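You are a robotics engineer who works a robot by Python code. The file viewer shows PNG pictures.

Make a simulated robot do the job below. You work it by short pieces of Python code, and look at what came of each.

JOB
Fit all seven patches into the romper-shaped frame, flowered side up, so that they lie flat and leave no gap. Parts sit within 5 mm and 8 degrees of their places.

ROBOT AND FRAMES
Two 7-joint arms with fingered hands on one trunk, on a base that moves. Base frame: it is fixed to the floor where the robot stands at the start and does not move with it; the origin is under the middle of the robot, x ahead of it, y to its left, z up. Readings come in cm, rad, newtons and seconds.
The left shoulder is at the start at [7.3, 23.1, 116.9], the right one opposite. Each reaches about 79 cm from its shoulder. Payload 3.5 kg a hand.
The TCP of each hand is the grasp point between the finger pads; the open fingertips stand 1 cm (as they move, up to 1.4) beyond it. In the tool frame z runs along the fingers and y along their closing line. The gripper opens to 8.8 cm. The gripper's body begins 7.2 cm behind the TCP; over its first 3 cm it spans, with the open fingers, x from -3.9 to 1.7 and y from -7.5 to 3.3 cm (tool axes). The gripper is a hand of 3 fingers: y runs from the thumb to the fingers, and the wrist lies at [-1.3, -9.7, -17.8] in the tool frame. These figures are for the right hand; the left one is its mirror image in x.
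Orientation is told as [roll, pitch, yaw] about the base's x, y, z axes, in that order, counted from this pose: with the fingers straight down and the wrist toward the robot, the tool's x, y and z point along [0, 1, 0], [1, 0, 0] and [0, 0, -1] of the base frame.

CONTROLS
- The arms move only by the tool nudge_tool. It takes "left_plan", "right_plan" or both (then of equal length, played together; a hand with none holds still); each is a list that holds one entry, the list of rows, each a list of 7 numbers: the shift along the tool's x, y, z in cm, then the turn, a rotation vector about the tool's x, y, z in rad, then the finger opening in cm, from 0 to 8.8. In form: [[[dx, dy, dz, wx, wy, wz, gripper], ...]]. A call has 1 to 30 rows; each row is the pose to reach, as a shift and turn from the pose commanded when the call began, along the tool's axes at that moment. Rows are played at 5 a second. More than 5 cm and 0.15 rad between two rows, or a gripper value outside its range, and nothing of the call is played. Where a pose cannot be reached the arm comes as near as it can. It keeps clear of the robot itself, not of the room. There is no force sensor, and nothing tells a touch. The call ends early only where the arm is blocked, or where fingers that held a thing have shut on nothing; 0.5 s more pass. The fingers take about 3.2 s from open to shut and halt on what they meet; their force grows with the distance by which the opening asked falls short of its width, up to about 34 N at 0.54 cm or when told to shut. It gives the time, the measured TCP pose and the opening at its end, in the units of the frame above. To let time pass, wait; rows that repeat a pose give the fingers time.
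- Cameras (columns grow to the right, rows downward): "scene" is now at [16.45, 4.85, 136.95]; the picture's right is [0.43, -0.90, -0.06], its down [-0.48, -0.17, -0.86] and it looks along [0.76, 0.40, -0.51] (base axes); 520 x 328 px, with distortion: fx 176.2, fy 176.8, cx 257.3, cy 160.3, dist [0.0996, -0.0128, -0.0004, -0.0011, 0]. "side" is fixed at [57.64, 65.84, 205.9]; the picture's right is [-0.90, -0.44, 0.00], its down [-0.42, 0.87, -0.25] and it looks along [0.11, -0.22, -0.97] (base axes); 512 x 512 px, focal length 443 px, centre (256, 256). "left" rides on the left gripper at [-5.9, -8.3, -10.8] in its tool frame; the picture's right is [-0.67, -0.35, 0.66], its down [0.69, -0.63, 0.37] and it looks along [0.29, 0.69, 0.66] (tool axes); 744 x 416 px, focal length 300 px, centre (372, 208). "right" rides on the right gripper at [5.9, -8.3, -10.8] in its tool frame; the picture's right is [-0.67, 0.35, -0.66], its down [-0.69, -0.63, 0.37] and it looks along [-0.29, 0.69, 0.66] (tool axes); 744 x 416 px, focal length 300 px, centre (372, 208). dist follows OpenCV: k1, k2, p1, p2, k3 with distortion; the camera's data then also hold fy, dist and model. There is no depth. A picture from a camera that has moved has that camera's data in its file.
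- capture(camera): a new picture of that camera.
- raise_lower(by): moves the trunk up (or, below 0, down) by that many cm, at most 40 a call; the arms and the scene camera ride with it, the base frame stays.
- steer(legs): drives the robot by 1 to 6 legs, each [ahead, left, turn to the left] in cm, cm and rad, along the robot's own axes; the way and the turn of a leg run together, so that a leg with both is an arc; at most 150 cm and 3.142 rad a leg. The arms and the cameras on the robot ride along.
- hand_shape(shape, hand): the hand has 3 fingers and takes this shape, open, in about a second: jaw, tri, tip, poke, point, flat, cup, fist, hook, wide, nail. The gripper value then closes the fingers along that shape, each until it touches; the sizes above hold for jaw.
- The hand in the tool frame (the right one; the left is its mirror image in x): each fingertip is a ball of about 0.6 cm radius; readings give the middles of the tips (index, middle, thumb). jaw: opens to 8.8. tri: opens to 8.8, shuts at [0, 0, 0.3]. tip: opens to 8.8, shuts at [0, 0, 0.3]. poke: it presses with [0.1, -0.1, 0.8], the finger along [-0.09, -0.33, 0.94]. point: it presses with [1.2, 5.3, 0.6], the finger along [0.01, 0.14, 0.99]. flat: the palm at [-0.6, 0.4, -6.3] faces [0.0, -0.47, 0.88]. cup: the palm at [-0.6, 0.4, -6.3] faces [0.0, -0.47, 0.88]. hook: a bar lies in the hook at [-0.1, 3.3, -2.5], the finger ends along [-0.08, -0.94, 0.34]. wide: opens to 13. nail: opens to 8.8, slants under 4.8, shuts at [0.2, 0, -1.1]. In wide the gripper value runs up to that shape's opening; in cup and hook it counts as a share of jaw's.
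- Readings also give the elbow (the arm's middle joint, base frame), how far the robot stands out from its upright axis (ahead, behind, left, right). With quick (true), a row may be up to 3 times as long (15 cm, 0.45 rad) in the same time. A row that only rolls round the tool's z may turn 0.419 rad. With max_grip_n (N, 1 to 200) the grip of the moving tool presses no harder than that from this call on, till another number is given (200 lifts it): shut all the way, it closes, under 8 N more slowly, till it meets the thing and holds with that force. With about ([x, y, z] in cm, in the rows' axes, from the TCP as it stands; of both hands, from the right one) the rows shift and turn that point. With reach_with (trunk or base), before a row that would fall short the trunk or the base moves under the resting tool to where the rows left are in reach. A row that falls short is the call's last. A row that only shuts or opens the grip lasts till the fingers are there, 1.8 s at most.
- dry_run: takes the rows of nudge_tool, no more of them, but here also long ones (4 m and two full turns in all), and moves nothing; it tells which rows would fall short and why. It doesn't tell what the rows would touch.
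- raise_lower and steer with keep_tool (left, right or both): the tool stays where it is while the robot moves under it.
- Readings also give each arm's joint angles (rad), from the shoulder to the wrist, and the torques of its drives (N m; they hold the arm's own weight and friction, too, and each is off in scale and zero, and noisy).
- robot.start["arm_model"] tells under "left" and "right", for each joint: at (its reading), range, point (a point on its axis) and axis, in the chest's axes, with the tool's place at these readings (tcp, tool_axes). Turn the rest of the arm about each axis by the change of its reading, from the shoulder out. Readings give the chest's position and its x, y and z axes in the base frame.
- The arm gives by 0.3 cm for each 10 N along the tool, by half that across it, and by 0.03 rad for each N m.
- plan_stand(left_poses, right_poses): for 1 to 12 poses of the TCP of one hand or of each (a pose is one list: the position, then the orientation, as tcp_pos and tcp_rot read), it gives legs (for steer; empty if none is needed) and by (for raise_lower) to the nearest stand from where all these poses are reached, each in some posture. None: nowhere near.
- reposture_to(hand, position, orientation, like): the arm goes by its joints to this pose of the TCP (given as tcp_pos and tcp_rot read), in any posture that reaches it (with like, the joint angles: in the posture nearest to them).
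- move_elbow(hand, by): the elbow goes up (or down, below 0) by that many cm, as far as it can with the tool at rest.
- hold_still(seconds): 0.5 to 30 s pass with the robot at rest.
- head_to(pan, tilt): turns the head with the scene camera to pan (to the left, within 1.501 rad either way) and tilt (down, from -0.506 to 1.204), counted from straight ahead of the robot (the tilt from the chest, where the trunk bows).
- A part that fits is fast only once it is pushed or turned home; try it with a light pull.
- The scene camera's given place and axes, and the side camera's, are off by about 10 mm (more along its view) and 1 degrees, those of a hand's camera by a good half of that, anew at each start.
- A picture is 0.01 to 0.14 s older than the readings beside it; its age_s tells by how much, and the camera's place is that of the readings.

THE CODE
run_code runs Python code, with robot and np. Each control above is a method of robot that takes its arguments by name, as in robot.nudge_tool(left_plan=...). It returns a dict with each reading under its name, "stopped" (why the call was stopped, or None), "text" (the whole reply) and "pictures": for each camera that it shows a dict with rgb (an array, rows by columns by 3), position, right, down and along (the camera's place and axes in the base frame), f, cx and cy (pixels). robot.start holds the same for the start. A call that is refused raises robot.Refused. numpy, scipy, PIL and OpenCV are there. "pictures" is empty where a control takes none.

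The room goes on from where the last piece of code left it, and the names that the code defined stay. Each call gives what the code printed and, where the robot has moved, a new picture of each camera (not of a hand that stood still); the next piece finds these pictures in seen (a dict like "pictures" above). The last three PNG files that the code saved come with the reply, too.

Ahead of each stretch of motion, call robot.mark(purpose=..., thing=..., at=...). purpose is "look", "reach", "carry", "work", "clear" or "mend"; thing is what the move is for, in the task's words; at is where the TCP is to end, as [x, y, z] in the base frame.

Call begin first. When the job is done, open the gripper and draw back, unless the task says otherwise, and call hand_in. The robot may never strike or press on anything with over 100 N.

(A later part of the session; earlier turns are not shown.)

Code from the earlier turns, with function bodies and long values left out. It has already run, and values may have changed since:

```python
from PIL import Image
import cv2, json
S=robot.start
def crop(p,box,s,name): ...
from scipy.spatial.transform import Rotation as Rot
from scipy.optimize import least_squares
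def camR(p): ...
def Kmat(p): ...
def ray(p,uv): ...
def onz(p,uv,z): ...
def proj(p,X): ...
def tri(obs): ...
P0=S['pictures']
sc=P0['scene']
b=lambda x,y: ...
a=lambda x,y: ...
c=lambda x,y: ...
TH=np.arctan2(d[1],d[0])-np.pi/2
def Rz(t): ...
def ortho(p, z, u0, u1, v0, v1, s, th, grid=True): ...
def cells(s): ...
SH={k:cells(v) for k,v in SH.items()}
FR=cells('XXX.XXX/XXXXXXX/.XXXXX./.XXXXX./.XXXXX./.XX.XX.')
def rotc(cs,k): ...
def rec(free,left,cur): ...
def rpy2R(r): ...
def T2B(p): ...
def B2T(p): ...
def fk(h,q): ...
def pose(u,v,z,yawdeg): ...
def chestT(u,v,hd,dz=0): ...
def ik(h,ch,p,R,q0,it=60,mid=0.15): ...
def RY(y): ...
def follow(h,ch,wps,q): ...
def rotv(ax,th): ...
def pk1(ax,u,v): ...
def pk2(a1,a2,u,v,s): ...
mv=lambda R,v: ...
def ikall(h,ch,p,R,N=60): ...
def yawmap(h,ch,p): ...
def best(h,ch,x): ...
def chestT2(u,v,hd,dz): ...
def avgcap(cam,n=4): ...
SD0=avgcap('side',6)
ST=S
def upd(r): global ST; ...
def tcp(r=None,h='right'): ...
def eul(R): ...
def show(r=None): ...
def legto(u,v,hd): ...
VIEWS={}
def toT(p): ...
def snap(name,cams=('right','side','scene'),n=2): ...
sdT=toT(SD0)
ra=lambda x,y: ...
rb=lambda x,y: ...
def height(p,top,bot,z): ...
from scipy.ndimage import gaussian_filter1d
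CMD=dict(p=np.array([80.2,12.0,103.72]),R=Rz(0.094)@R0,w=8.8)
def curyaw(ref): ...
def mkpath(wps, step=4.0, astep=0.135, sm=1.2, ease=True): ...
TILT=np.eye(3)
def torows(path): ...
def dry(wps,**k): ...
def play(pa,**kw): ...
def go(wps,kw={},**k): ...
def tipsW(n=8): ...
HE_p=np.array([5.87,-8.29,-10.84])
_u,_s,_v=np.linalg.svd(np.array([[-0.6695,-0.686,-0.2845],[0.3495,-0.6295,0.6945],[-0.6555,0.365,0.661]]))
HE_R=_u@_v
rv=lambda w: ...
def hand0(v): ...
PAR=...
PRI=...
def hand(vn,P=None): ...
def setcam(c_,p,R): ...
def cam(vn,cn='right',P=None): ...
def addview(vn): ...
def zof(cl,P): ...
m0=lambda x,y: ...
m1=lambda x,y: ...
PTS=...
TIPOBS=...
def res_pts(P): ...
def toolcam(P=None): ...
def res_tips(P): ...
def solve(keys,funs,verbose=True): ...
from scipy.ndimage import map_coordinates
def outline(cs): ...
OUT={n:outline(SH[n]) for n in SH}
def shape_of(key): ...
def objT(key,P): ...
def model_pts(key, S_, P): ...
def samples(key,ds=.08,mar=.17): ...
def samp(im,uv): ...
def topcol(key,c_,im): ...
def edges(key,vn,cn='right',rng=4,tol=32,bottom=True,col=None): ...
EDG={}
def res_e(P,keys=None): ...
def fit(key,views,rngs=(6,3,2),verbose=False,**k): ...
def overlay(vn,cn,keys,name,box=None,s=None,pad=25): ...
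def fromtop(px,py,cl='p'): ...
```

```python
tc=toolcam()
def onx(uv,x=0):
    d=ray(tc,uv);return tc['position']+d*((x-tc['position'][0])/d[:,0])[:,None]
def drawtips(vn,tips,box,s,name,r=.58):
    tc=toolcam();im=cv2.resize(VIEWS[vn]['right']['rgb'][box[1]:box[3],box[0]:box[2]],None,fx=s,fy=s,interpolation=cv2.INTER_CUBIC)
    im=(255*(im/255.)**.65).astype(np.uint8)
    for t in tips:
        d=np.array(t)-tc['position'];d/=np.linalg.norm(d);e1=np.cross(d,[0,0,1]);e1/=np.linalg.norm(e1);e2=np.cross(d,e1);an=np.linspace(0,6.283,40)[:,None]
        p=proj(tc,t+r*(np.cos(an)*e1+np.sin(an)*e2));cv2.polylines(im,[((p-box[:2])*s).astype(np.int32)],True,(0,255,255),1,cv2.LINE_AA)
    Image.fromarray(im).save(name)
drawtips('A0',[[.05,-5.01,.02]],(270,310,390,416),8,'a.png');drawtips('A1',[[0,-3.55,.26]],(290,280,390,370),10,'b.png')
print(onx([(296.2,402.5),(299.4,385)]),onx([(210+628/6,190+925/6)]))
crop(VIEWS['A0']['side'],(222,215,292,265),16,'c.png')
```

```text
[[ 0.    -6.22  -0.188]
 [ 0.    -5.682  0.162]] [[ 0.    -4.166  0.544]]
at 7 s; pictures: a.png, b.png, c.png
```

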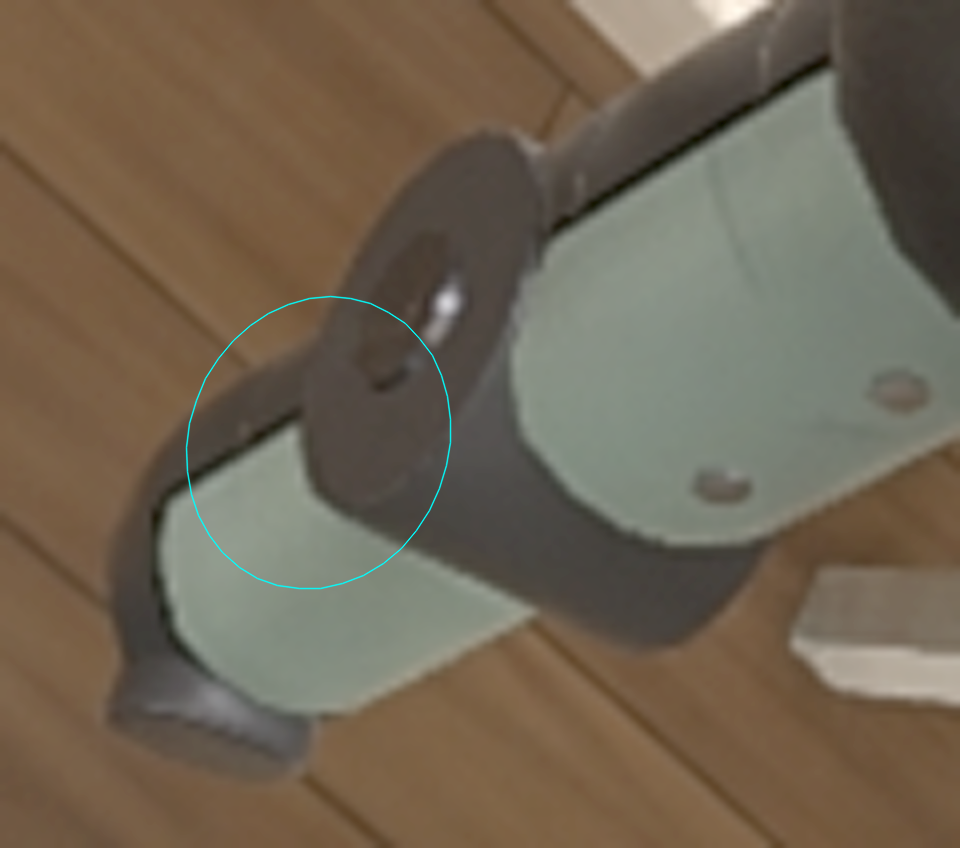

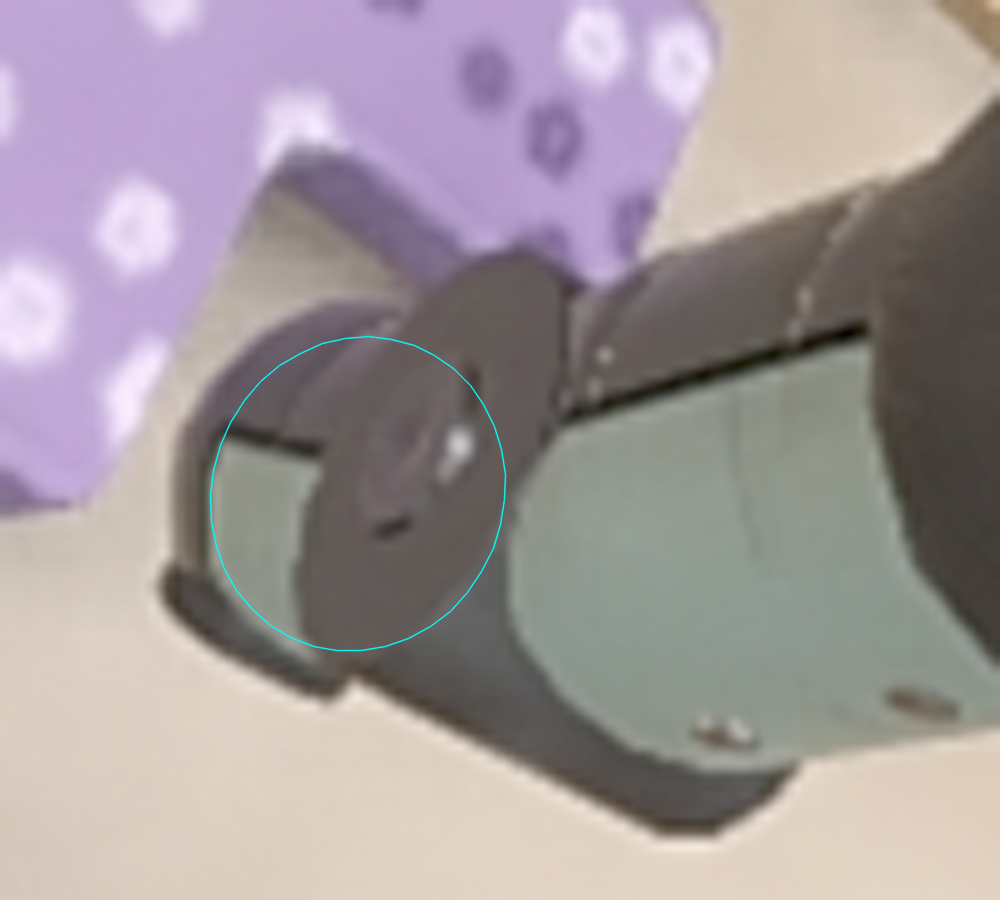

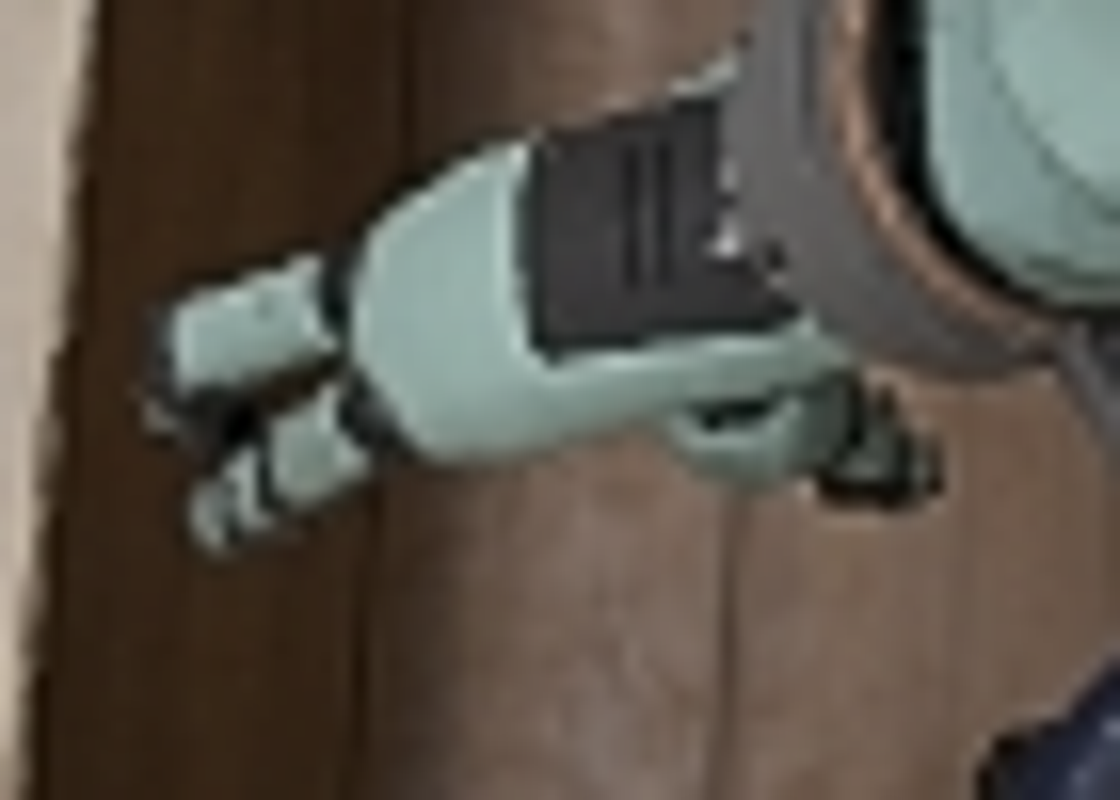

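```python
upd(robot.hold_still(seconds=0.5));show()
def drawW(vn,cn,Xs,box,s,name,r=.58):
    c_=cam(vn,cn);im=cv2.resize(c_['rgb'][box[1]:box[3],box[0]:box[2]],None,fx=s,fy=s,interpolation=cv2.INTER_CUBIC);im=(255*(im/255.)**.75).astype(np.uint8)
    for t in Xs:
        d=np.array(t)-c_['position'];d/=np.linalg.norm(d);e1=np.cross(d,[0,0,1]);e1/=np.linalg.norm(e1);e2=np.cross(d,e1);an=np.linspace(0,6.283,40)[:,None]
        p=proj(c_,t+r*(np.cos(an)*e1+np.sin(an)*e2));cv2.polylines(im,[((p-box[:2])*s).astype(np.int32)],True,(0,255,255),1,cv2.LINE_AA)
    Image.fromarray(im).save(name)
p,R=hand('A1');X=p+np.array(ST['right_fingertips'])@R.T
drawW('A1','side',X,(178,205,258,262),14,'a.png');drawW('A1','scene',X,(240,120,320,180),14,'b.png')
p,R=hand('A0');X=p+np.array(S['right_fingertips'])@R.T
drawW('A0','side',X,(222,215,292,265),16,'c.png')
```

```text
t 7.7 tcp [94.04  7.15 91.96] [-0.17  0.17 -0.17] w 6.49 q [1.876, 0.796, -1.799, 2.073, -2.627, 1.485, -1.599] base [46.27  9.39] 0.094 chest [40.5, 26.42, 114.74] 
  tips [[0.48, 3.84, 0.3], [-0.87, 3.92, 0.29], [0.02, -3.96, 0.19]] tq [13.48, 3.58, 3.99, -0.52, -0.38, -0.18, -0.12]
at 8 s; pictures: scene, side, a.png, b.png, c.png
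```

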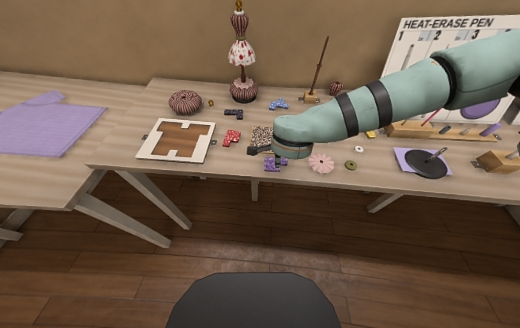

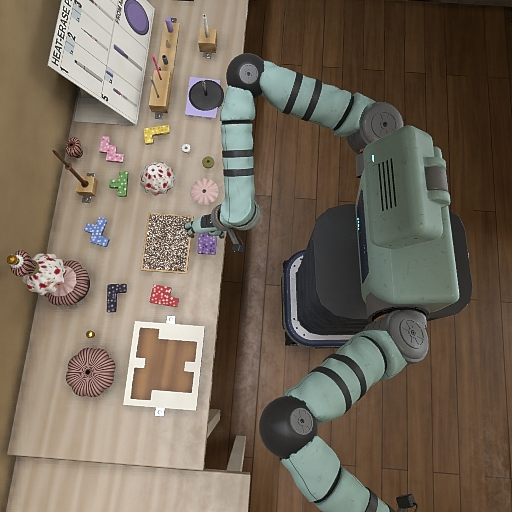

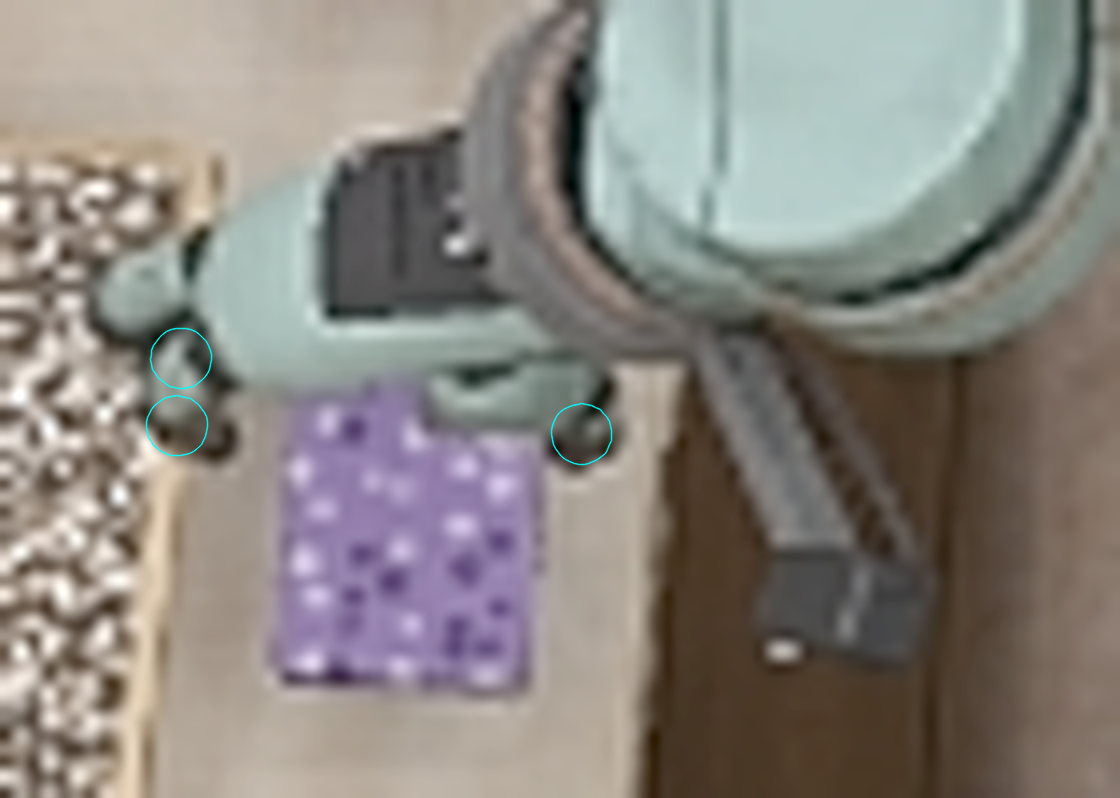

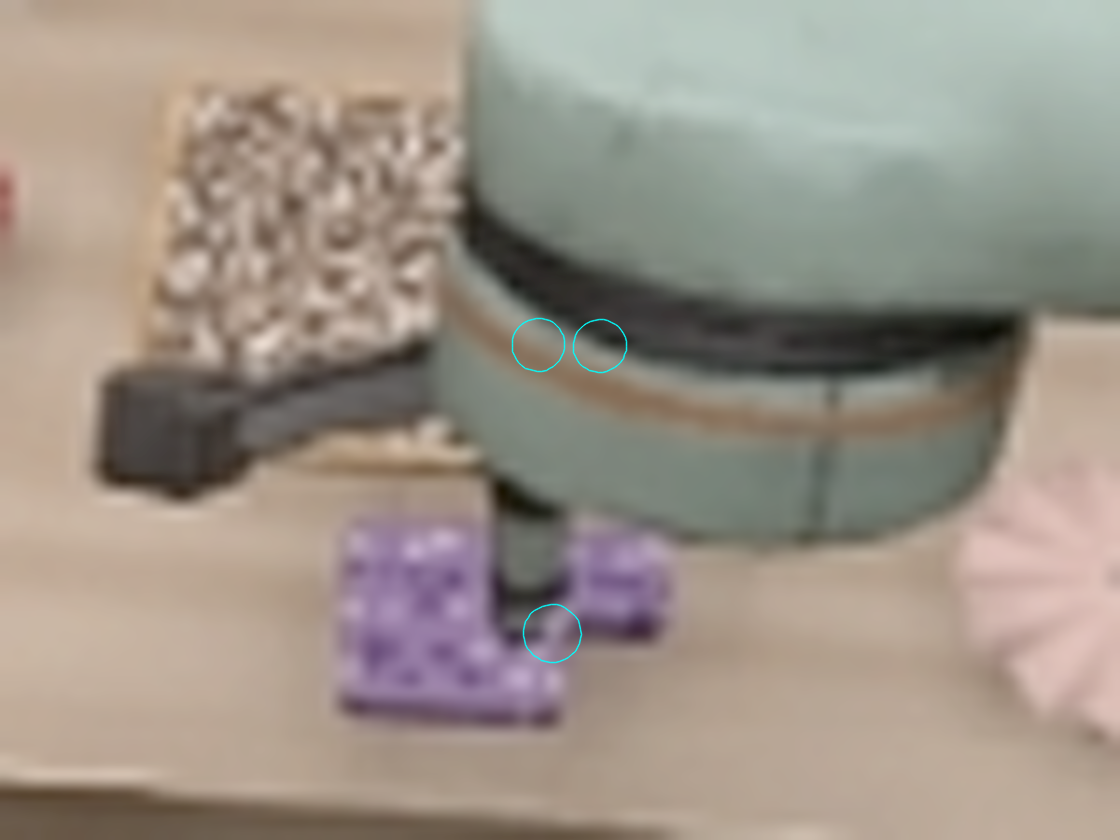

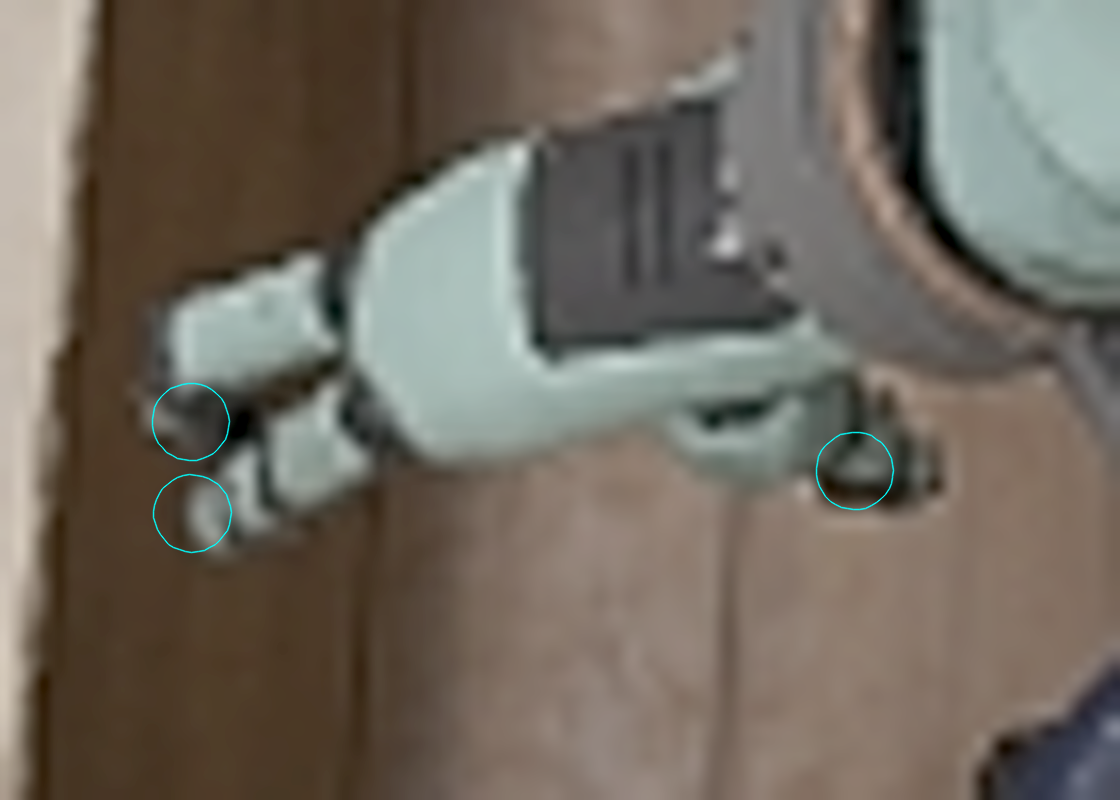

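```python
v=snap('A2');addview('A2')
drawtips('A2',ST['right_fingertips'],(280,290,380,380),10,'a.png');drawtips('A2',ST['right_fingertips'],(355,180,425,245),14,'b.png')
p,R=hand('A2');X=p+np.array(ST['right_fingertips'])@R.T
drawW('A2','side',X,(178,205,258,262),14,'c.png')
```

```text
at 8 s; pictures: a.png, b.png, c.png
```

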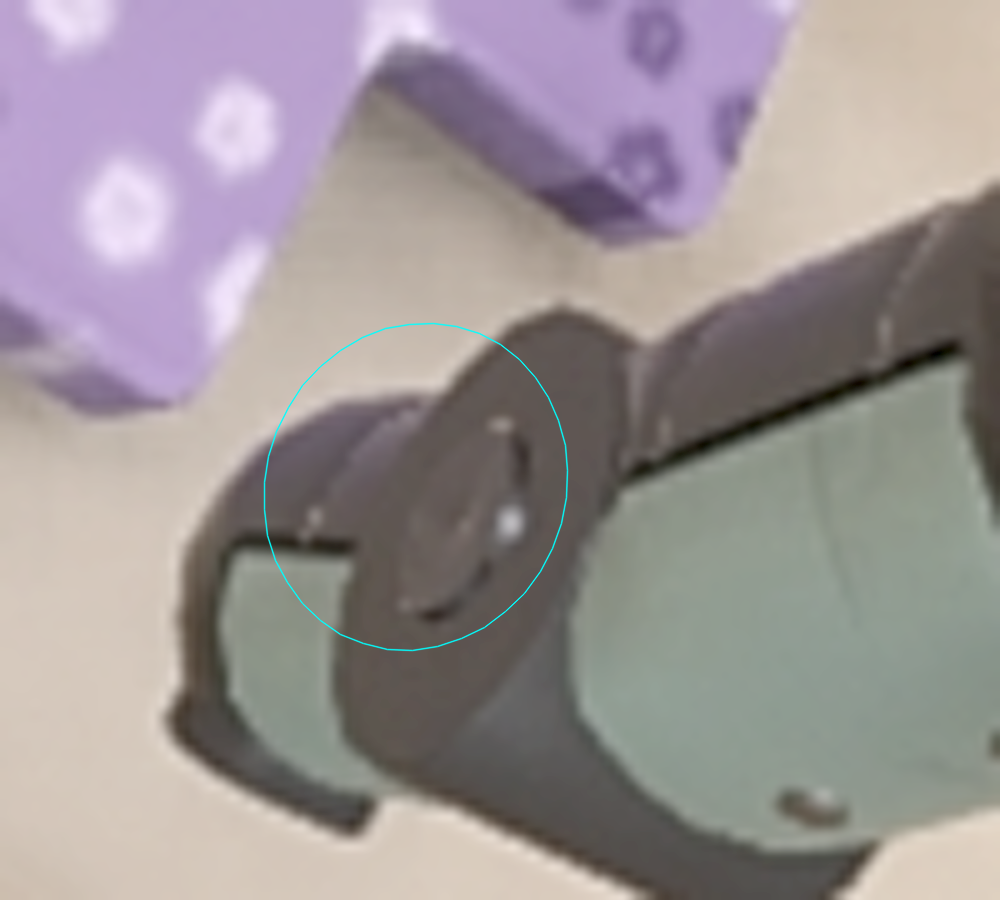

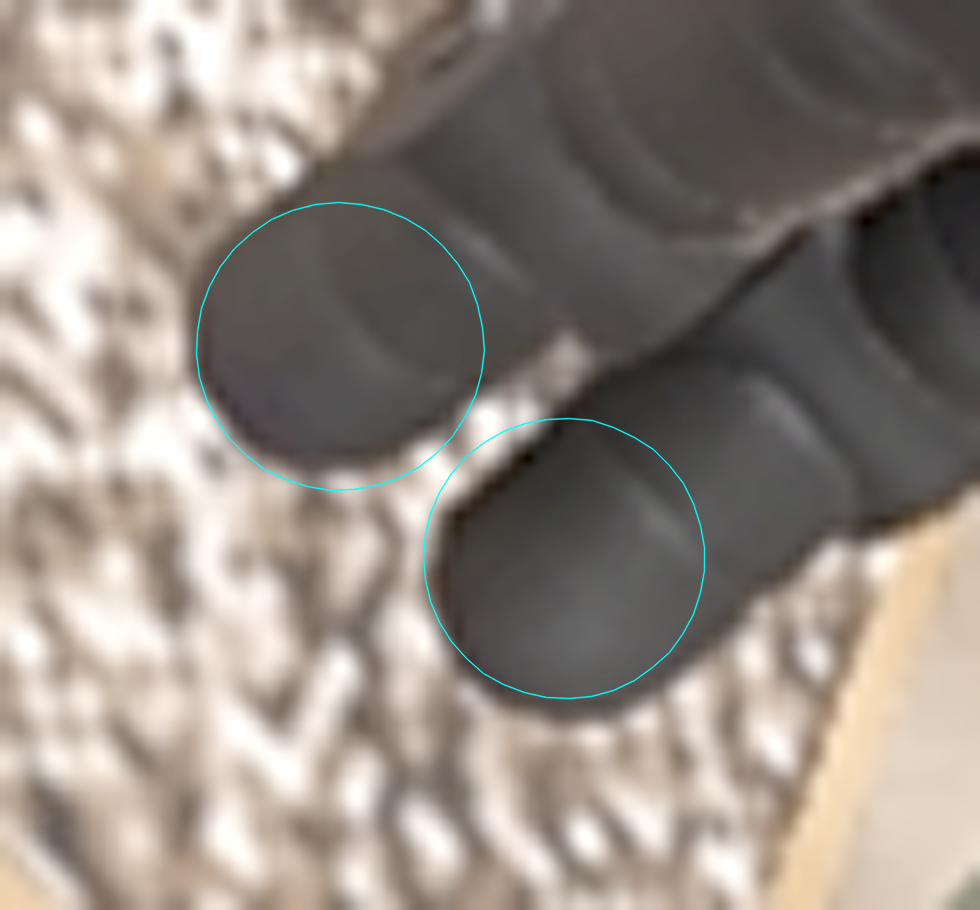

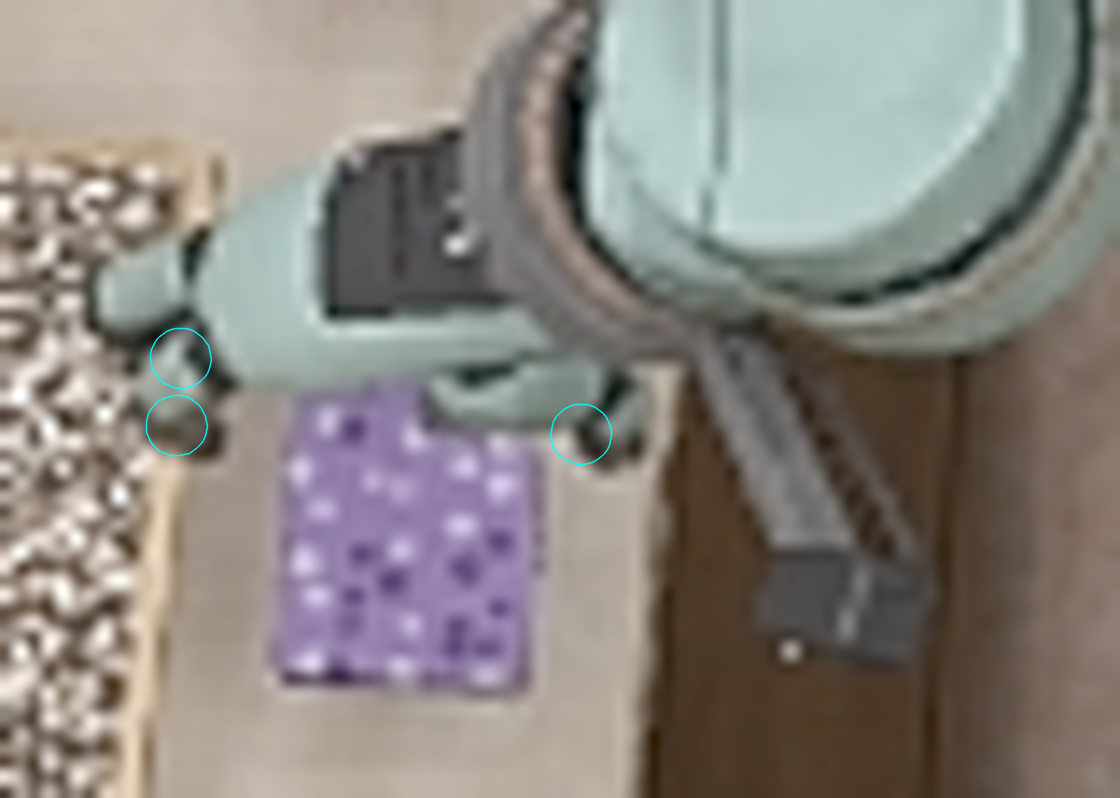

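```python
TIPOBS=TIPOBS[:2]+[(np.array([.03,-5.0,.05]),(301,379.5)),(np.array([.48,3.84,.3]),(378.4,203.9)),(np.array([-.87,3.92,.29]),(396.1,221.6)),(np.array([.02,-3.96,.19]),(314.5,347.2))]
WTIP=[('A2','side',[.48,3.84,.3],(178+196/14,205+434/14)),('A2','side',[.02,-3.96,.19],(178+610/14,205+440/14)),('A0','side',[.57,4.93,.15],(222+222/16,215+520/16)),('A0','side',[.03,-5,.05],(222+895/16,215+472/16))]
def res_wt(P):
    o=[]
    for vn,cn,t,uv in WTIP:
        p,R=hand(vn,P);o.append((proj(cam(vn,cn,P),p+R@t)[0]-uv)/.5)
    return np.concatenate(o)
def res_tips(P): return ((proj(toolcam(P),[t for t,_ in TIPOBS])-[u for _,u in TIPOBS])/np.array([[1.8 if t[1]<0 else 1.1] for t,_ in TIPOBS])).ravel()
PRI['he']=(np.zeros(6),np.array([.7]*3+[.01]*3));PRI['side']=(np.zeros(6),np.array([1,1,2.]+[.015]*3));PRI['c']=(2.6,.005)
solve(['he','side','zt','th','hf','ht','v_A0','v_A1','v_A2','c','g','gf','bw','frame']+list(SH),[res_pts,res_tips,res_wt,lambda P:res_e(P)*.5]);print(res_tips(PAR),res_wt(PAR))
```

```text
he [-0.597  0.845  0.768 -0.009  0.001 -0.003] +- [0.054 0.053 0.066 0.003 0.002 0.003]
side [ 0.449  0.18   0.134 -0.006 -0.008 -0.009] +- [0.432 0.388 0.294 0.003 0.004 0.004]
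zt [85.182] +- [0.092]
th [0.978] +- [0.011]
hf [0.956] +- [0.039]
ht [0.434] +- [0.084]
v_A0 [-0.013 -0.025 -0.003  0.001  0.    -0.002] +- [0.045 0.049 0.047 0.001 0.001 0.001]
v_A1 [ 0.004  0.021  0.002 -0.001 -0.     0.001] +- [0.044 0.048 0.047 0.001 0.001 0.001]
v_A2 [ 0.01   0.003  0.002  0.    -0.     0.   ] +- [0.054 0.054 0.059 0.001 0.001 0.001]
c [2.599] +- [0.005]
g [0.092] +- [0.006]
gf [0.027] +- [0.016]
bw [1.639] +- [0.022]
frame [108.407  49.477   0.007] +- [0.177 0.115 0.004]
navy [118.38   27.909   0.123] +- [0.14  0.123 0.01 ]
red [107.019  24.567  -0.082] +- [0.104 0.088 0.005]
purple [95.77   9.639  0.046] +- [0.07  0.063 0.005]
blue [128.592   8.647  -0.199] +- [0.138 0.156 0.006]
green [123.298  -5.043   0.096] +- [0.168 0.178 0.027]
pink [128.388 -16.157  -0.041] +- [0.202 0.203 0.02 ]
yellow [115.373 -22.592   0.239] +- [0.189 0.184 0.024]
rms [0.29, 0.64, 0.4, 0.43]
[ 0.185 -0.449 -0.693  0.141  0.997 -0.522 -0.016  0.761 -0.819 -0.873  0.731  0.919] [ 0.764 -0.172 -0.292  0.113  0.63  -0.052 -0.284  0.415]
at 8 s; pictures: none, as the robot has not moved
```

```python
CMD['p']=CMD['p']+[-.15,-.16,-.02]
def cellW(key,r_,c_):
    t,R=objT(key,PAR);return t+R@np.array([-r_,-c_,0])*PAR['c'][0]
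def mark(pu,th,p): robot.mark(purpose=pu,thing=th,at=T2B(np.array(p,float)[:3]).round(1).tolist())
g=cellW('purple',.5,.75);y=np.degrees(PAR['purple'][2]);print(g,y)
zg=PAR['zt'][0]+1.05
mark('reach','purple patch',[g[0],g[1],zg])
go([(g[0],g[1],90.5,y,6.1),(g[0],g[1],zg,y,6.1)],step=1.6,sm=.4)
def look(vn,cams=('right','side','scene')):
    snap(vn,cams);addview(vn)
look('A3');PAR['purple:t']=np.r_[PAR['purple'],0,0,0];fit('purple:t',[('A3','right')]);overlay('A3','right',['purple:t'],'a.png',pad=50)
```

```text
[94.561  7.632 86.16 ] 2.62772397880597
t 9.3 tcp [94.45  7.63 86.33] [-0.17  0.4   2.75] w 6.25 q [1.761, 0.726, -1.85, 1.993, -2.742, 1.407, -1.557] base [46.27  9.39] 0.094 chest [40.5, 26.42, 114.74] 
  tips [[0.49, 3.52, 0.44], [-0.92, 3.52, 0.31], [-0.03, -3.7, 0.29]] tq [13.18, 3.71, 3.84, -0.12, -0.48, -0.15, -0.04]
  cmd [94.561  7.632 86.232  2.628  6.1  ] err [-0.11 -0.01  0.1 ] [-0.19  0.39  0.13]
purple:t [95.923  9.578] yaw 2.91 (np.float64(-0.223), array([ 0.06, -2.55])) n 91 med px 0.18
at 9 s; pictures: scene, right, side, a.png
```

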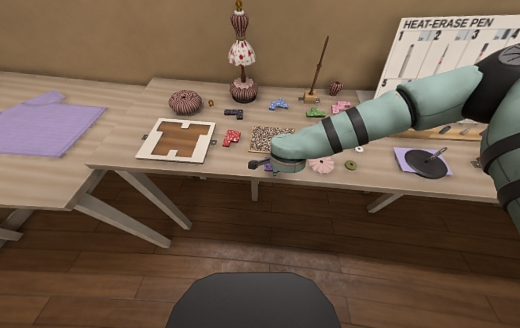

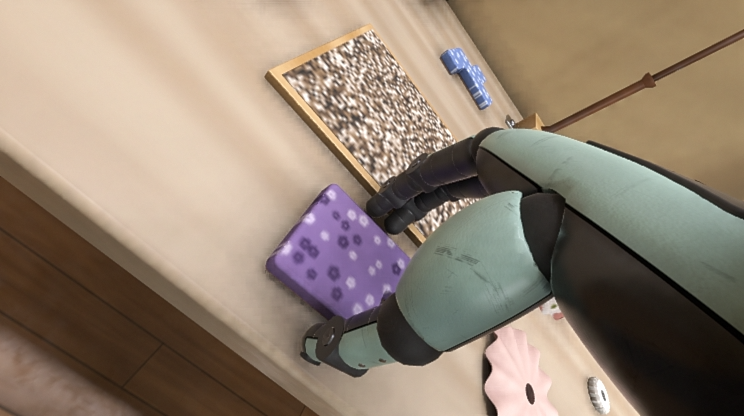

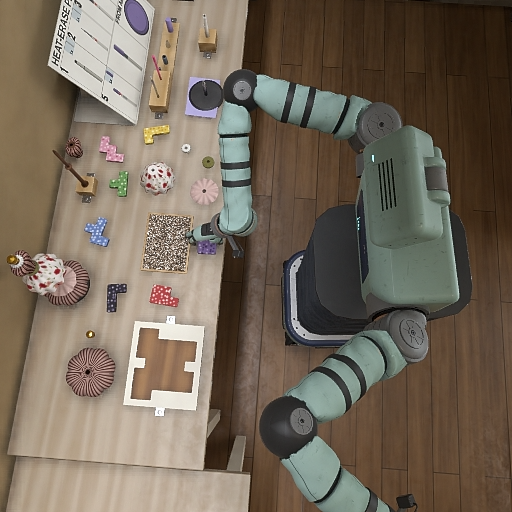

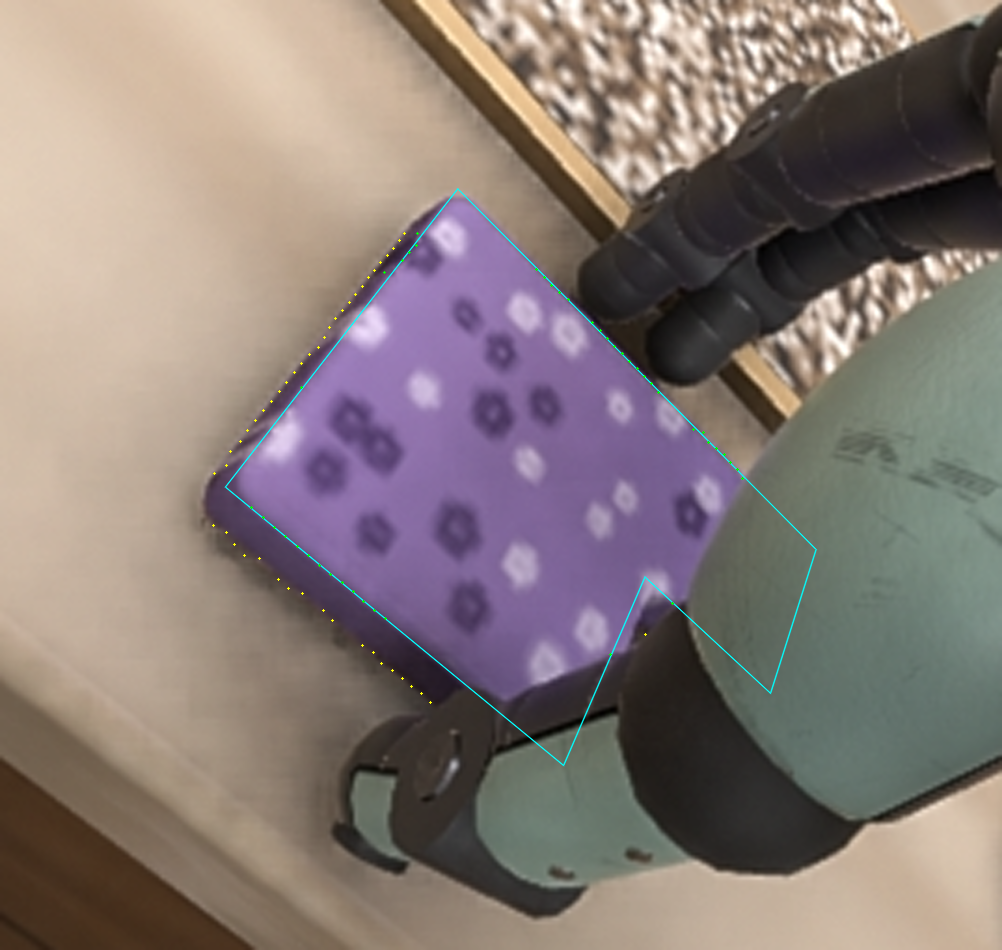

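```python
def planeimg(c_,T,ctr,half,ds):
    g=np.arange(-half,half+1)*ds;A_,B_=np.meshgrid(g,g,indexing='ij');X=T[0]+np.stack([A_+ctr[0],B_+ctr[1],0*A_],-1).reshape(-1,3)@T[1].T
    uv=proj(c_,X).reshape(A_.shape+(2,)).astype(np.float32)-.5
    if 'gray' not in c_: c_['gray']=c_['rgb'].astype(np.float32).mean(2)
    H,W=c_['gray'].shape
    if uv.min()<0 or uv[...,0].max()>W-1 or uv[...,1].max()>H-1 or (X[0]-c_['position'])@c_['along']<1:return None
    return cv2.remap(c_['gray'],uv[...,0],uv[...,1],cv2.INTER_CUBIC)
def match(c1,T1,c2,T2,ctrs,half=14,srch=14,ds=.03,thr=.9):
    out=[]
    for ct in ctrs:
        A_=planeimg(c1,T1,ct,half,ds);B_=planeimg(c2,T2,ct,half+srch,ds)
        if A_ is None or B_ is None or A_.std()<5:continue
        m=cv2.matchTemplate(B_,A_,cv2.TM_CCOEFF_NORMED);i,j=np.unravel_index(m.argmax(),m.shape)
        if m[i,j]<thr or min(i,j)==0 or max(i,j)==2*srch:continue
        Hs=np.array([[m[i-1,j]-2*m[i,j]+m[i+1,j],(m[i+1,j+1]+m[i-1,j-1]-m[i+1,j-1]-m[i-1,j+1])/4],[0,m[i,j-1]-2*m[i,j]+m[i,j+1]]]);Hs[1,0]=Hs[0,1];ev=np.linalg.eigvalsh(-Hs)
        if ev[0]<.15*ev[1]:continue
        d=(np.array([i,j])-srch-np.linalg.solve(Hs,[(m[i+1,j]-m[i-1,j])/2,(m[i,j+1]-m[i,j-1])/2]))*ds
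        out.append([*ct,*proj(c1,T1[0]+T1[1]@[*ct,0])[0],*proj(c2,T2[0]+T2[1]@[*(ct+d),0])[0],*d])
    out=np.array(out).reshape(-1,8)
    if len(out)>4: out=out[np.linalg.norm(out[:,6:]-np.median(out[:,6:],0),axis=1)<max(.08,srch*ds*.5)]
    return out
def inner(n,st=.45,mar=.58):
    cs=set(SH[n]);o=[]
    for u in np.arange(-7,1.3,st):
        for v_ in np.arange(-7,1.3,st):
            if all((round((u+a_)/2.6),round((v_+b_)/2.6)) in cs for a_ in(-mar,mar) for b_ in(-mar,mar)):o.append((u,v_))
    return np.array(o)
PAIRS=[]  # (zclass or height offset, view1, view2, matches)
def link(key,v1,v2,**k):
    T=objT(key,PAR);m=match(cam(v1),T,cam(v2),T,inner(shape_of(key),.7),**k)
    if len(m)>2:PAIRS.append(('pin' if ':in' in key else 'p',v1,v2,m));print('link',key,v1,v2,len(m),np.median(m[:,6:],0),m[:,6:].std(0))
def linktray(v1,v2):
    T=(np.array([0,0,zof('t',PAR)]),np.eye(3));m=match(cam(v1),T,cam(v2),T,[np.array([u,v_]) for u in np.arange(101,110.5,1.8) for v_ in np.arange(2,15,1.8)],half=14,srch=10,ds=.06,thr=.8)
    if len(m)>2:PAIRS.append(('t',v1,v2,m));print('tray',v1,v2,len(m),np.median(m[:,6:],0),m[:,6:].std(0))
def res_pairs(P):
    o=[];cs={}
    for cl,v1,v2,m in PAIRS:
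        for vn in(v1,v2):
            if vn not in cs:cs[vn]=cam(vn,'right',P)
        z=zof('p',P)+P['fl'][0] if cl=='pin' else zof(cl,P);X1=onz(cs[v1],m[:,2:4],z);X2=onz(cs[v2],m[:,4:6],z)
        d1=np.linalg.norm(X1-cs[v1]['position'],axis=1).mean();d2=np.linalg.norm(X1-cs[v2]['position'],axis=1).mean();X=(X1*d2**2+X2*d1**2)/(d1**2+d2**2)
        o+=[(proj(cs[v1],X)-m[:,2:4]).ravel()/.35,(proj(cs[v2],X)-m[:,4:6]).ravel()/.35]
    return np.concatenate(o)
fit('purple',[('A0','right'),('A1','right'),('A2','right')],(2,))
link('purple','A2','A3');link('purple','A1','A2');link('purple','A2','A0');linktray('A2','A3');linktray('A0','A2');link('blue','A2','A3',thr=.85)
EDG.pop(('purple:t','A3','right'));EDG['purple','A3','right']=edges('purple','A3',rng=3)
ALLF=[res_pts,res_tips,res_wt,lambda P:res_e(P)*.5,res_pairs]
solve(['he','side','zt','th','hf','ht','v_A0','v_A1','v_A2','v_A3','c','g','gf','bw','frame']+list(SH),ALLF)
def rel(key,vn):
    t,R=objT(key,PAR);p,Rh=hand(vn);print('tips in piece axes',((p+np.array(VIEWS[vn]['st']['right_fingertips'])@Rh.T-t)@R).round(2).tolist(),'tcp',((p-t)@R).round(3),'rot',eul(R.T@Rh).round(2))
rel('purple','A3')
```

```text
purple [95.771  9.635] yaw 2.64  n 400 med px 0.25
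link purple A2 A3 38 [ 0.054 -0.035] [0.011 0.012]
link purple A1 A2 46 [ 0.007 -0.016] [0.003 0.002]
link purple A2 A0 44 [0.001 0.013] [0.011 0.009]
tray A2 A3 26 [0.108 0.012] [0.021 0.014]
tray A0 A2 30 [ 0.019 -0.012] [0.01  0.005]
link blue A2 A3 38 [0.248 0.071] [0.031 0.022]
he [-0.603  0.858  0.748 -0.01  -0.    -0.002] +- [0.05  0.047 0.062 0.002 0.002 0.003]
side [ 0.233  0.007  0.232 -0.008 -0.006 -0.009] +- [0.412 0.416 0.147 0.004 0.003 0.004]
zt [85.235] +- [0.079]
th [0.958] +- [0.009]
hf [0.955] +- [0.038]
ht [0.42] +- [0.029]
v_A0 [ 0.003 -0.037  0.017  0.001 -0.    -0.001] +- [0.04  0.048 0.038 0.001 0.001 0.001]
v_A1 [-0.002  0.015  0.02  -0.001 -0.     0.001] +- [0.032 0.033 0.033 0.001 0.001 0.001]
v_A2 [ 0.006  0.01   0.018 -0.     0.001  0.001] +- [0.032 0.033 0.033 0.001 0.001 0.001]
v_A3 [-0.007  0.012 -0.056  0.    -0.    -0.001] +- [0.033 0.034 0.036 0.001 0.001 0.001]
c [2.598] +- [0.004]
g [0.102] +- [0.005]
gf [0.018] +- [0.015]
bw [1.627] +- [0.02]
frame [108.405  49.438   0.006] +- [0.169 0.087 0.004]
navy [118.335  27.884   0.122] +- [0.13  0.103 0.01 ]
red [106.996  24.548  -0.083] +- [0.096 0.07  0.005]
purple [95.74   9.649  0.046] +- [0.06  0.051 0.004]
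blue [128.482   8.649  -0.2  ] +- [0.121 0.136 0.006]
green [123.2    -5.006   0.095] +- [0.155 0.165 0.026]
pink [128.254 -16.096  -0.041] +- [0.184 0.188 0.02 ]
yellow [115.259 -22.509   0.239] +- [0.173 0.17  0.024]
rms [0.3, 0.64, 0.36, 0.47, 0.13]
tips in piece axes [[2.22, -1.51, -0.36], [2.22, -2.92, -0.23], [-5.0, -2.04, -0.16]] tcp [-1.3   -2.006  0.105] rot [-0.13  0.4   0.04]
at 9 s; pictures: none, as the robot has not moved
```

```python
def grip(w,n=2,**kw): return play(np.array([[*CMD['p'],CMD['yaw'],w]]*n),**kw)
REF={'purple':'A2'}
def track(key,vn,srchs=(25,8),edge=False,verbose=True,thr=.85):
    # pose of a patch from its flowers, against the view in which it lay on the table
    n=shape_of(key);c2=cam(vn);refs=REF[n] if isinstance(REF[n],list) else [REF[n]]
    for s in srchs:
        m=np.concatenate([match(cam(rf),objT(n,PAR),c2,objT(key,PAR),inner(n),srch=s,thr=thr) for rf in refs])
        if len(m)<5:print('too few',len(m));return
        def f(P):
            t,R=objT(key,P);return (proj(c2,t+np.c_[m[:,:2],0*m[:,0]]@R.T)-m[:,4:6]).ravel()/(.35 if s==srchs[-1] else 3)
        solve([key],[f],verbose=False)
    x=PAR[key]
    if verbose:print(key,x[:2].round(3),'yaw',np.degrees(x[2]).round(2),(round(x[3],3),np.degrees(x[4:]).round(2)) if len(x)>3 else '','n',len(m),'med px',(np.median(abs(f(PAR)))*.35).round(2))
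    return m
grip(4.4,max_grip_n=8)
look('A4');PAR['purple:t']=np.r_[PAR['purple'],0,0,0];track('purple:t','A4');rel('purple:t','A4');overlay('A4','right',['purple:t'],'a.png',pad=50);print(ST['text'][:300])
```

```text
t 10.7 tcp [94.44  7.63 86.33] [-0.17  0.4   2.75] w 4.57 q [1.761, 0.726, -1.85, 1.993, -2.744, 1.407, -1.557] base [46.27  9.39] 0.094 chest [40.5, 26.42, 114.74] 
  tips [[0.46, 2.72, 0.29], [-0.86, 2.77, 0.29], [0.06, -3.12, 0.24]] tq [13.5, 3.9, 3.86, -0.01, -0.41, -0.15, -0.07]
  cmd [94.561  7.632 86.232  2.628  4.4  ] err [-0.12 -0.    0.1 ] [-0.19  0.39  0.13]
purple:t [95.657  9.624] yaw 1.91 (np.float64(0.093), array([ 0.63, -0.09])) n 84 med px 0.07
tips in piece axes [[1.52, -1.51, -0.25], [1.59, -2.83, -0.24], [-4.32, -2.0, -0.14]] tcp [-1.193 -2.008  0.067] rot [-0.77  0.53  0.82]
clock: 10.7
left_tcp_pos: [31.22, 84.59, 111.4]
left_tcp_rot: [-0.002, 0.001, 0.475]
left_width: 8.79
left_shape: jaw
left_fingertips: [[-0.54, 4.92, 0.18], [1.01, 5.12, 0.4], [0.01, -5.07, 0.15]]
left_joint angles: [2.155, 0.857, 1.529, 2.009, 0.536, 2.464, -0.201]
left_joint torques: [7.88, -1.89,
at 11 s; pictures: scene, right, side, a.png
```

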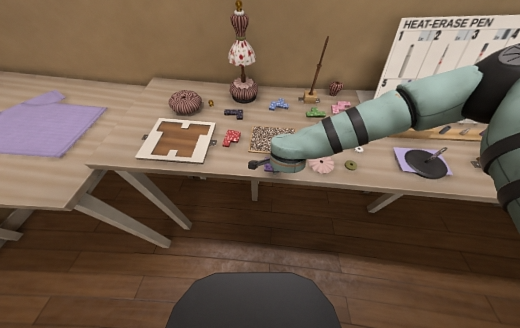

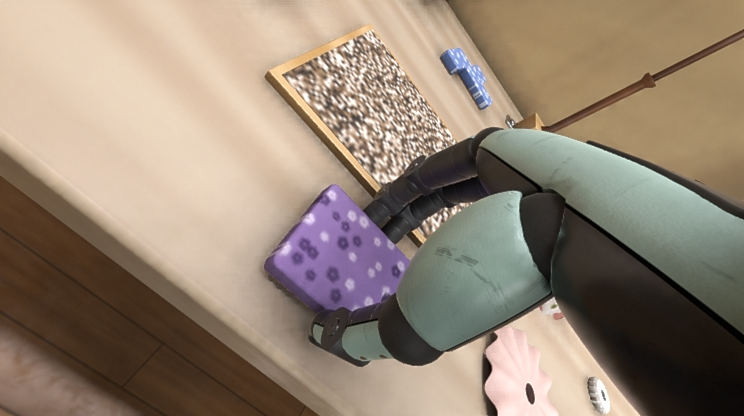

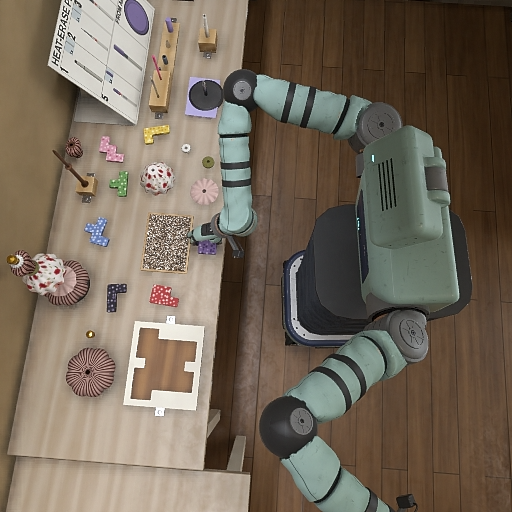

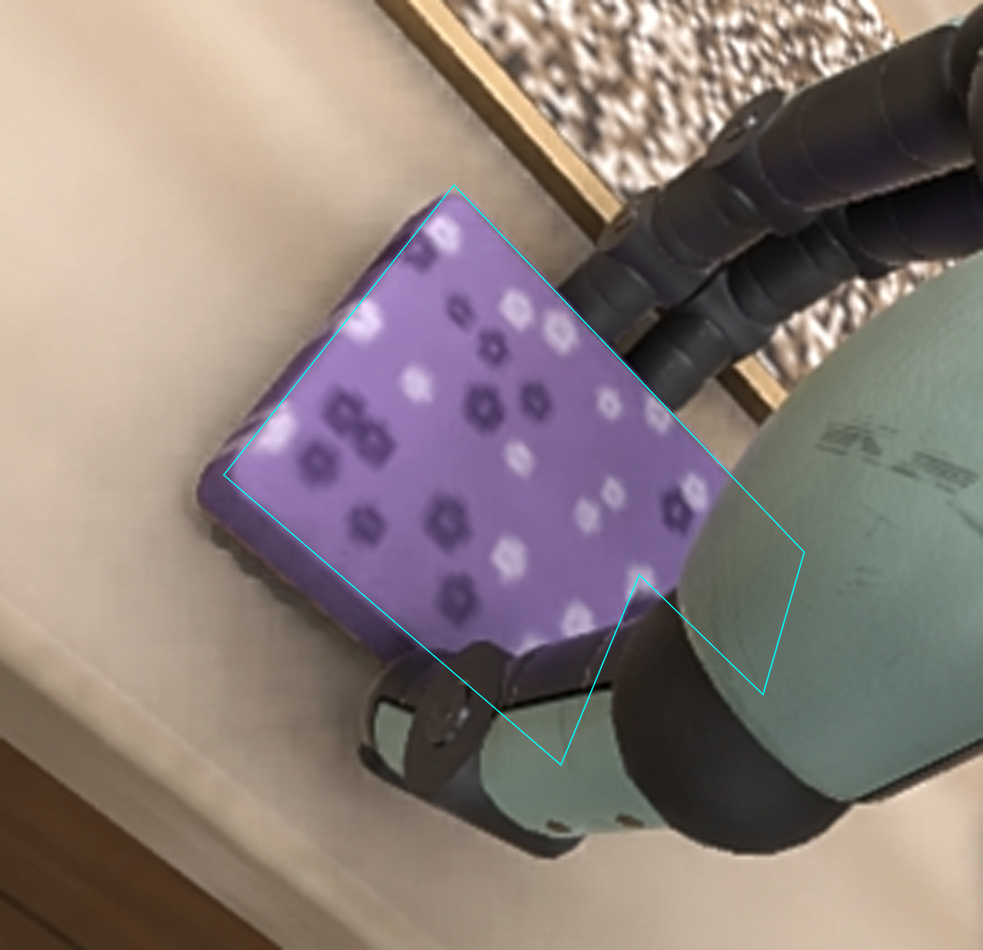

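```python
def torows(path):
    rows=[];prev=np.zeros(3)
    for x in path:
        w=Rot.from_matrix(CMD['R'].T@RY(x[3])@TILT).as_rotvec();n=np.linalg.norm(w)
        if n>1e-6:
            w2=w*(1-2*np.pi/n)
            if np.linalg.norm(w2-prev)<np.linalg.norm(w-prev):w=w2
        prev=w;rows.append([*map(float,(np.array(x[:3])-CMD['p'])@CMD['R']),*map(float,w),float(np.clip(x[4],0,8.8))])
    return rows
def dryB(st,wps):
    b_=ST['robot x, y, heading'];A=B2T([b_[0],b_[1],0]);hA=b_[2]-TH
    pa=[[*(A+Rz(hA-st[2])@(np.array(x[:3])-[st[0],st[1],0])),x[3]+np.degrees(hA-st[2]),CMD['w']] for x in wps]
    t=robot.dry_run(right_plan=[torows(pa)])['text'];return t.split('\nright fingertips')[0]
for n,rc_ in dict(navy=(0,1),yellow=(1,1),red=(.5,1),pink=(.5,1),green=(0,1),blue=(.5,1)).items():print(n,cellW(n,*rc_),np.degrees(PAR[n][2]))
z0=86.3;z1=93
U=[(107,47.5,z1,0),(107,47.5,z0,0)]
SEQ={'N+Y':U+[(107,47.5,90,0),(118.7,25.3,90,7),(118.7,25.3,z0,7),(108.4,36.4,z0,0),(108,36,96,0),(113.5,-25.6,96,-76),(113.5,-25.6,z0,-76),(113.5,-25.6,96,-76),(105.8,41.6,z1,0),(105.8,41.6,z0,0)],
'R':U+[(105.5,22,90,-5),(105.5,22,z0,-5),(105.5,22,90,-5),(103,30,90,-90),(96.7,39,90,-180),(96.7,39,z0,-180)],
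'P':U+[(127,-18.7,96,-2),(127,-18.7,z0,-2),(127,-18.7,96,-2),(108,10,96,-90),(96.7,44.2,90,-180),(96.7,44.2,z0,-180)],
'G':U+[(120,-7.6,96,-85),(120.7,-7.6,z0,-85),(120,-7.6,96,-85),(108,10,96,-130),(100.6,44.2,90,-180),(100.6,46.8,z0,-180)],
'B':U+[(126.7,6.4,90,-11),(126.7,6.4,z0,-11),(126.7,6.4,90,-11),(108,18,90,-90),(102,39,90,-180),(102,39,z0,-180)]}
for st in[(65,20.5,.2),(63,21,.26)]:
    for n,s in SEQ.items():print(st,n,dryB(st,s))
```

```text
navy [118.65   25.305  86.193] 6.973813808361296
yellow [113.35  -25.649  86.193] 13.708037538513649
red [105.485  22.067  86.193] -4.774312373987301
pink [126.849 -18.639  86.193] -2.3598745741876965
green [123.445  -7.593  86.193] 5.414000750800686
blue [126.693   6.36   86.193] -11.43879472982749
(65, 20.5, 0.2) N+Y every row is in reach
(65, 20.5, 0.2) R every row is in reach
(65, 20.5, 0.2) P every row is in reach
(65, 20.5, 0.2) G right hand would fall short: row 8 (row 8: the arm would meet the robot's body; short by 3.7 cm and 0.0 rad; the last pose is in reach with the trunk moved by -15.0 cm; with reach_with the robot looks for a place from which the rows are in reach)
(65, 20.5, 0.2) B every row is in reach
(63, 21, 0.26) N+Y every row is in reach
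(63, 21, 0.26) R every row is in reach
(63, 21, 0.26) P every row is in reach
(63, 21, 0.26) G right hand would fall short: row 8 (row 8: the arm would meet the robot's body; short by 1.9 cm and 0.0 rad; the last pose is in reach with the trunk moved by -15.0 cm; with reach_with the robot looks for a place from which the rows are in reach)
(63, 21, 0.26) B every row is in reach
at 11 s; pictures: scene, side
```

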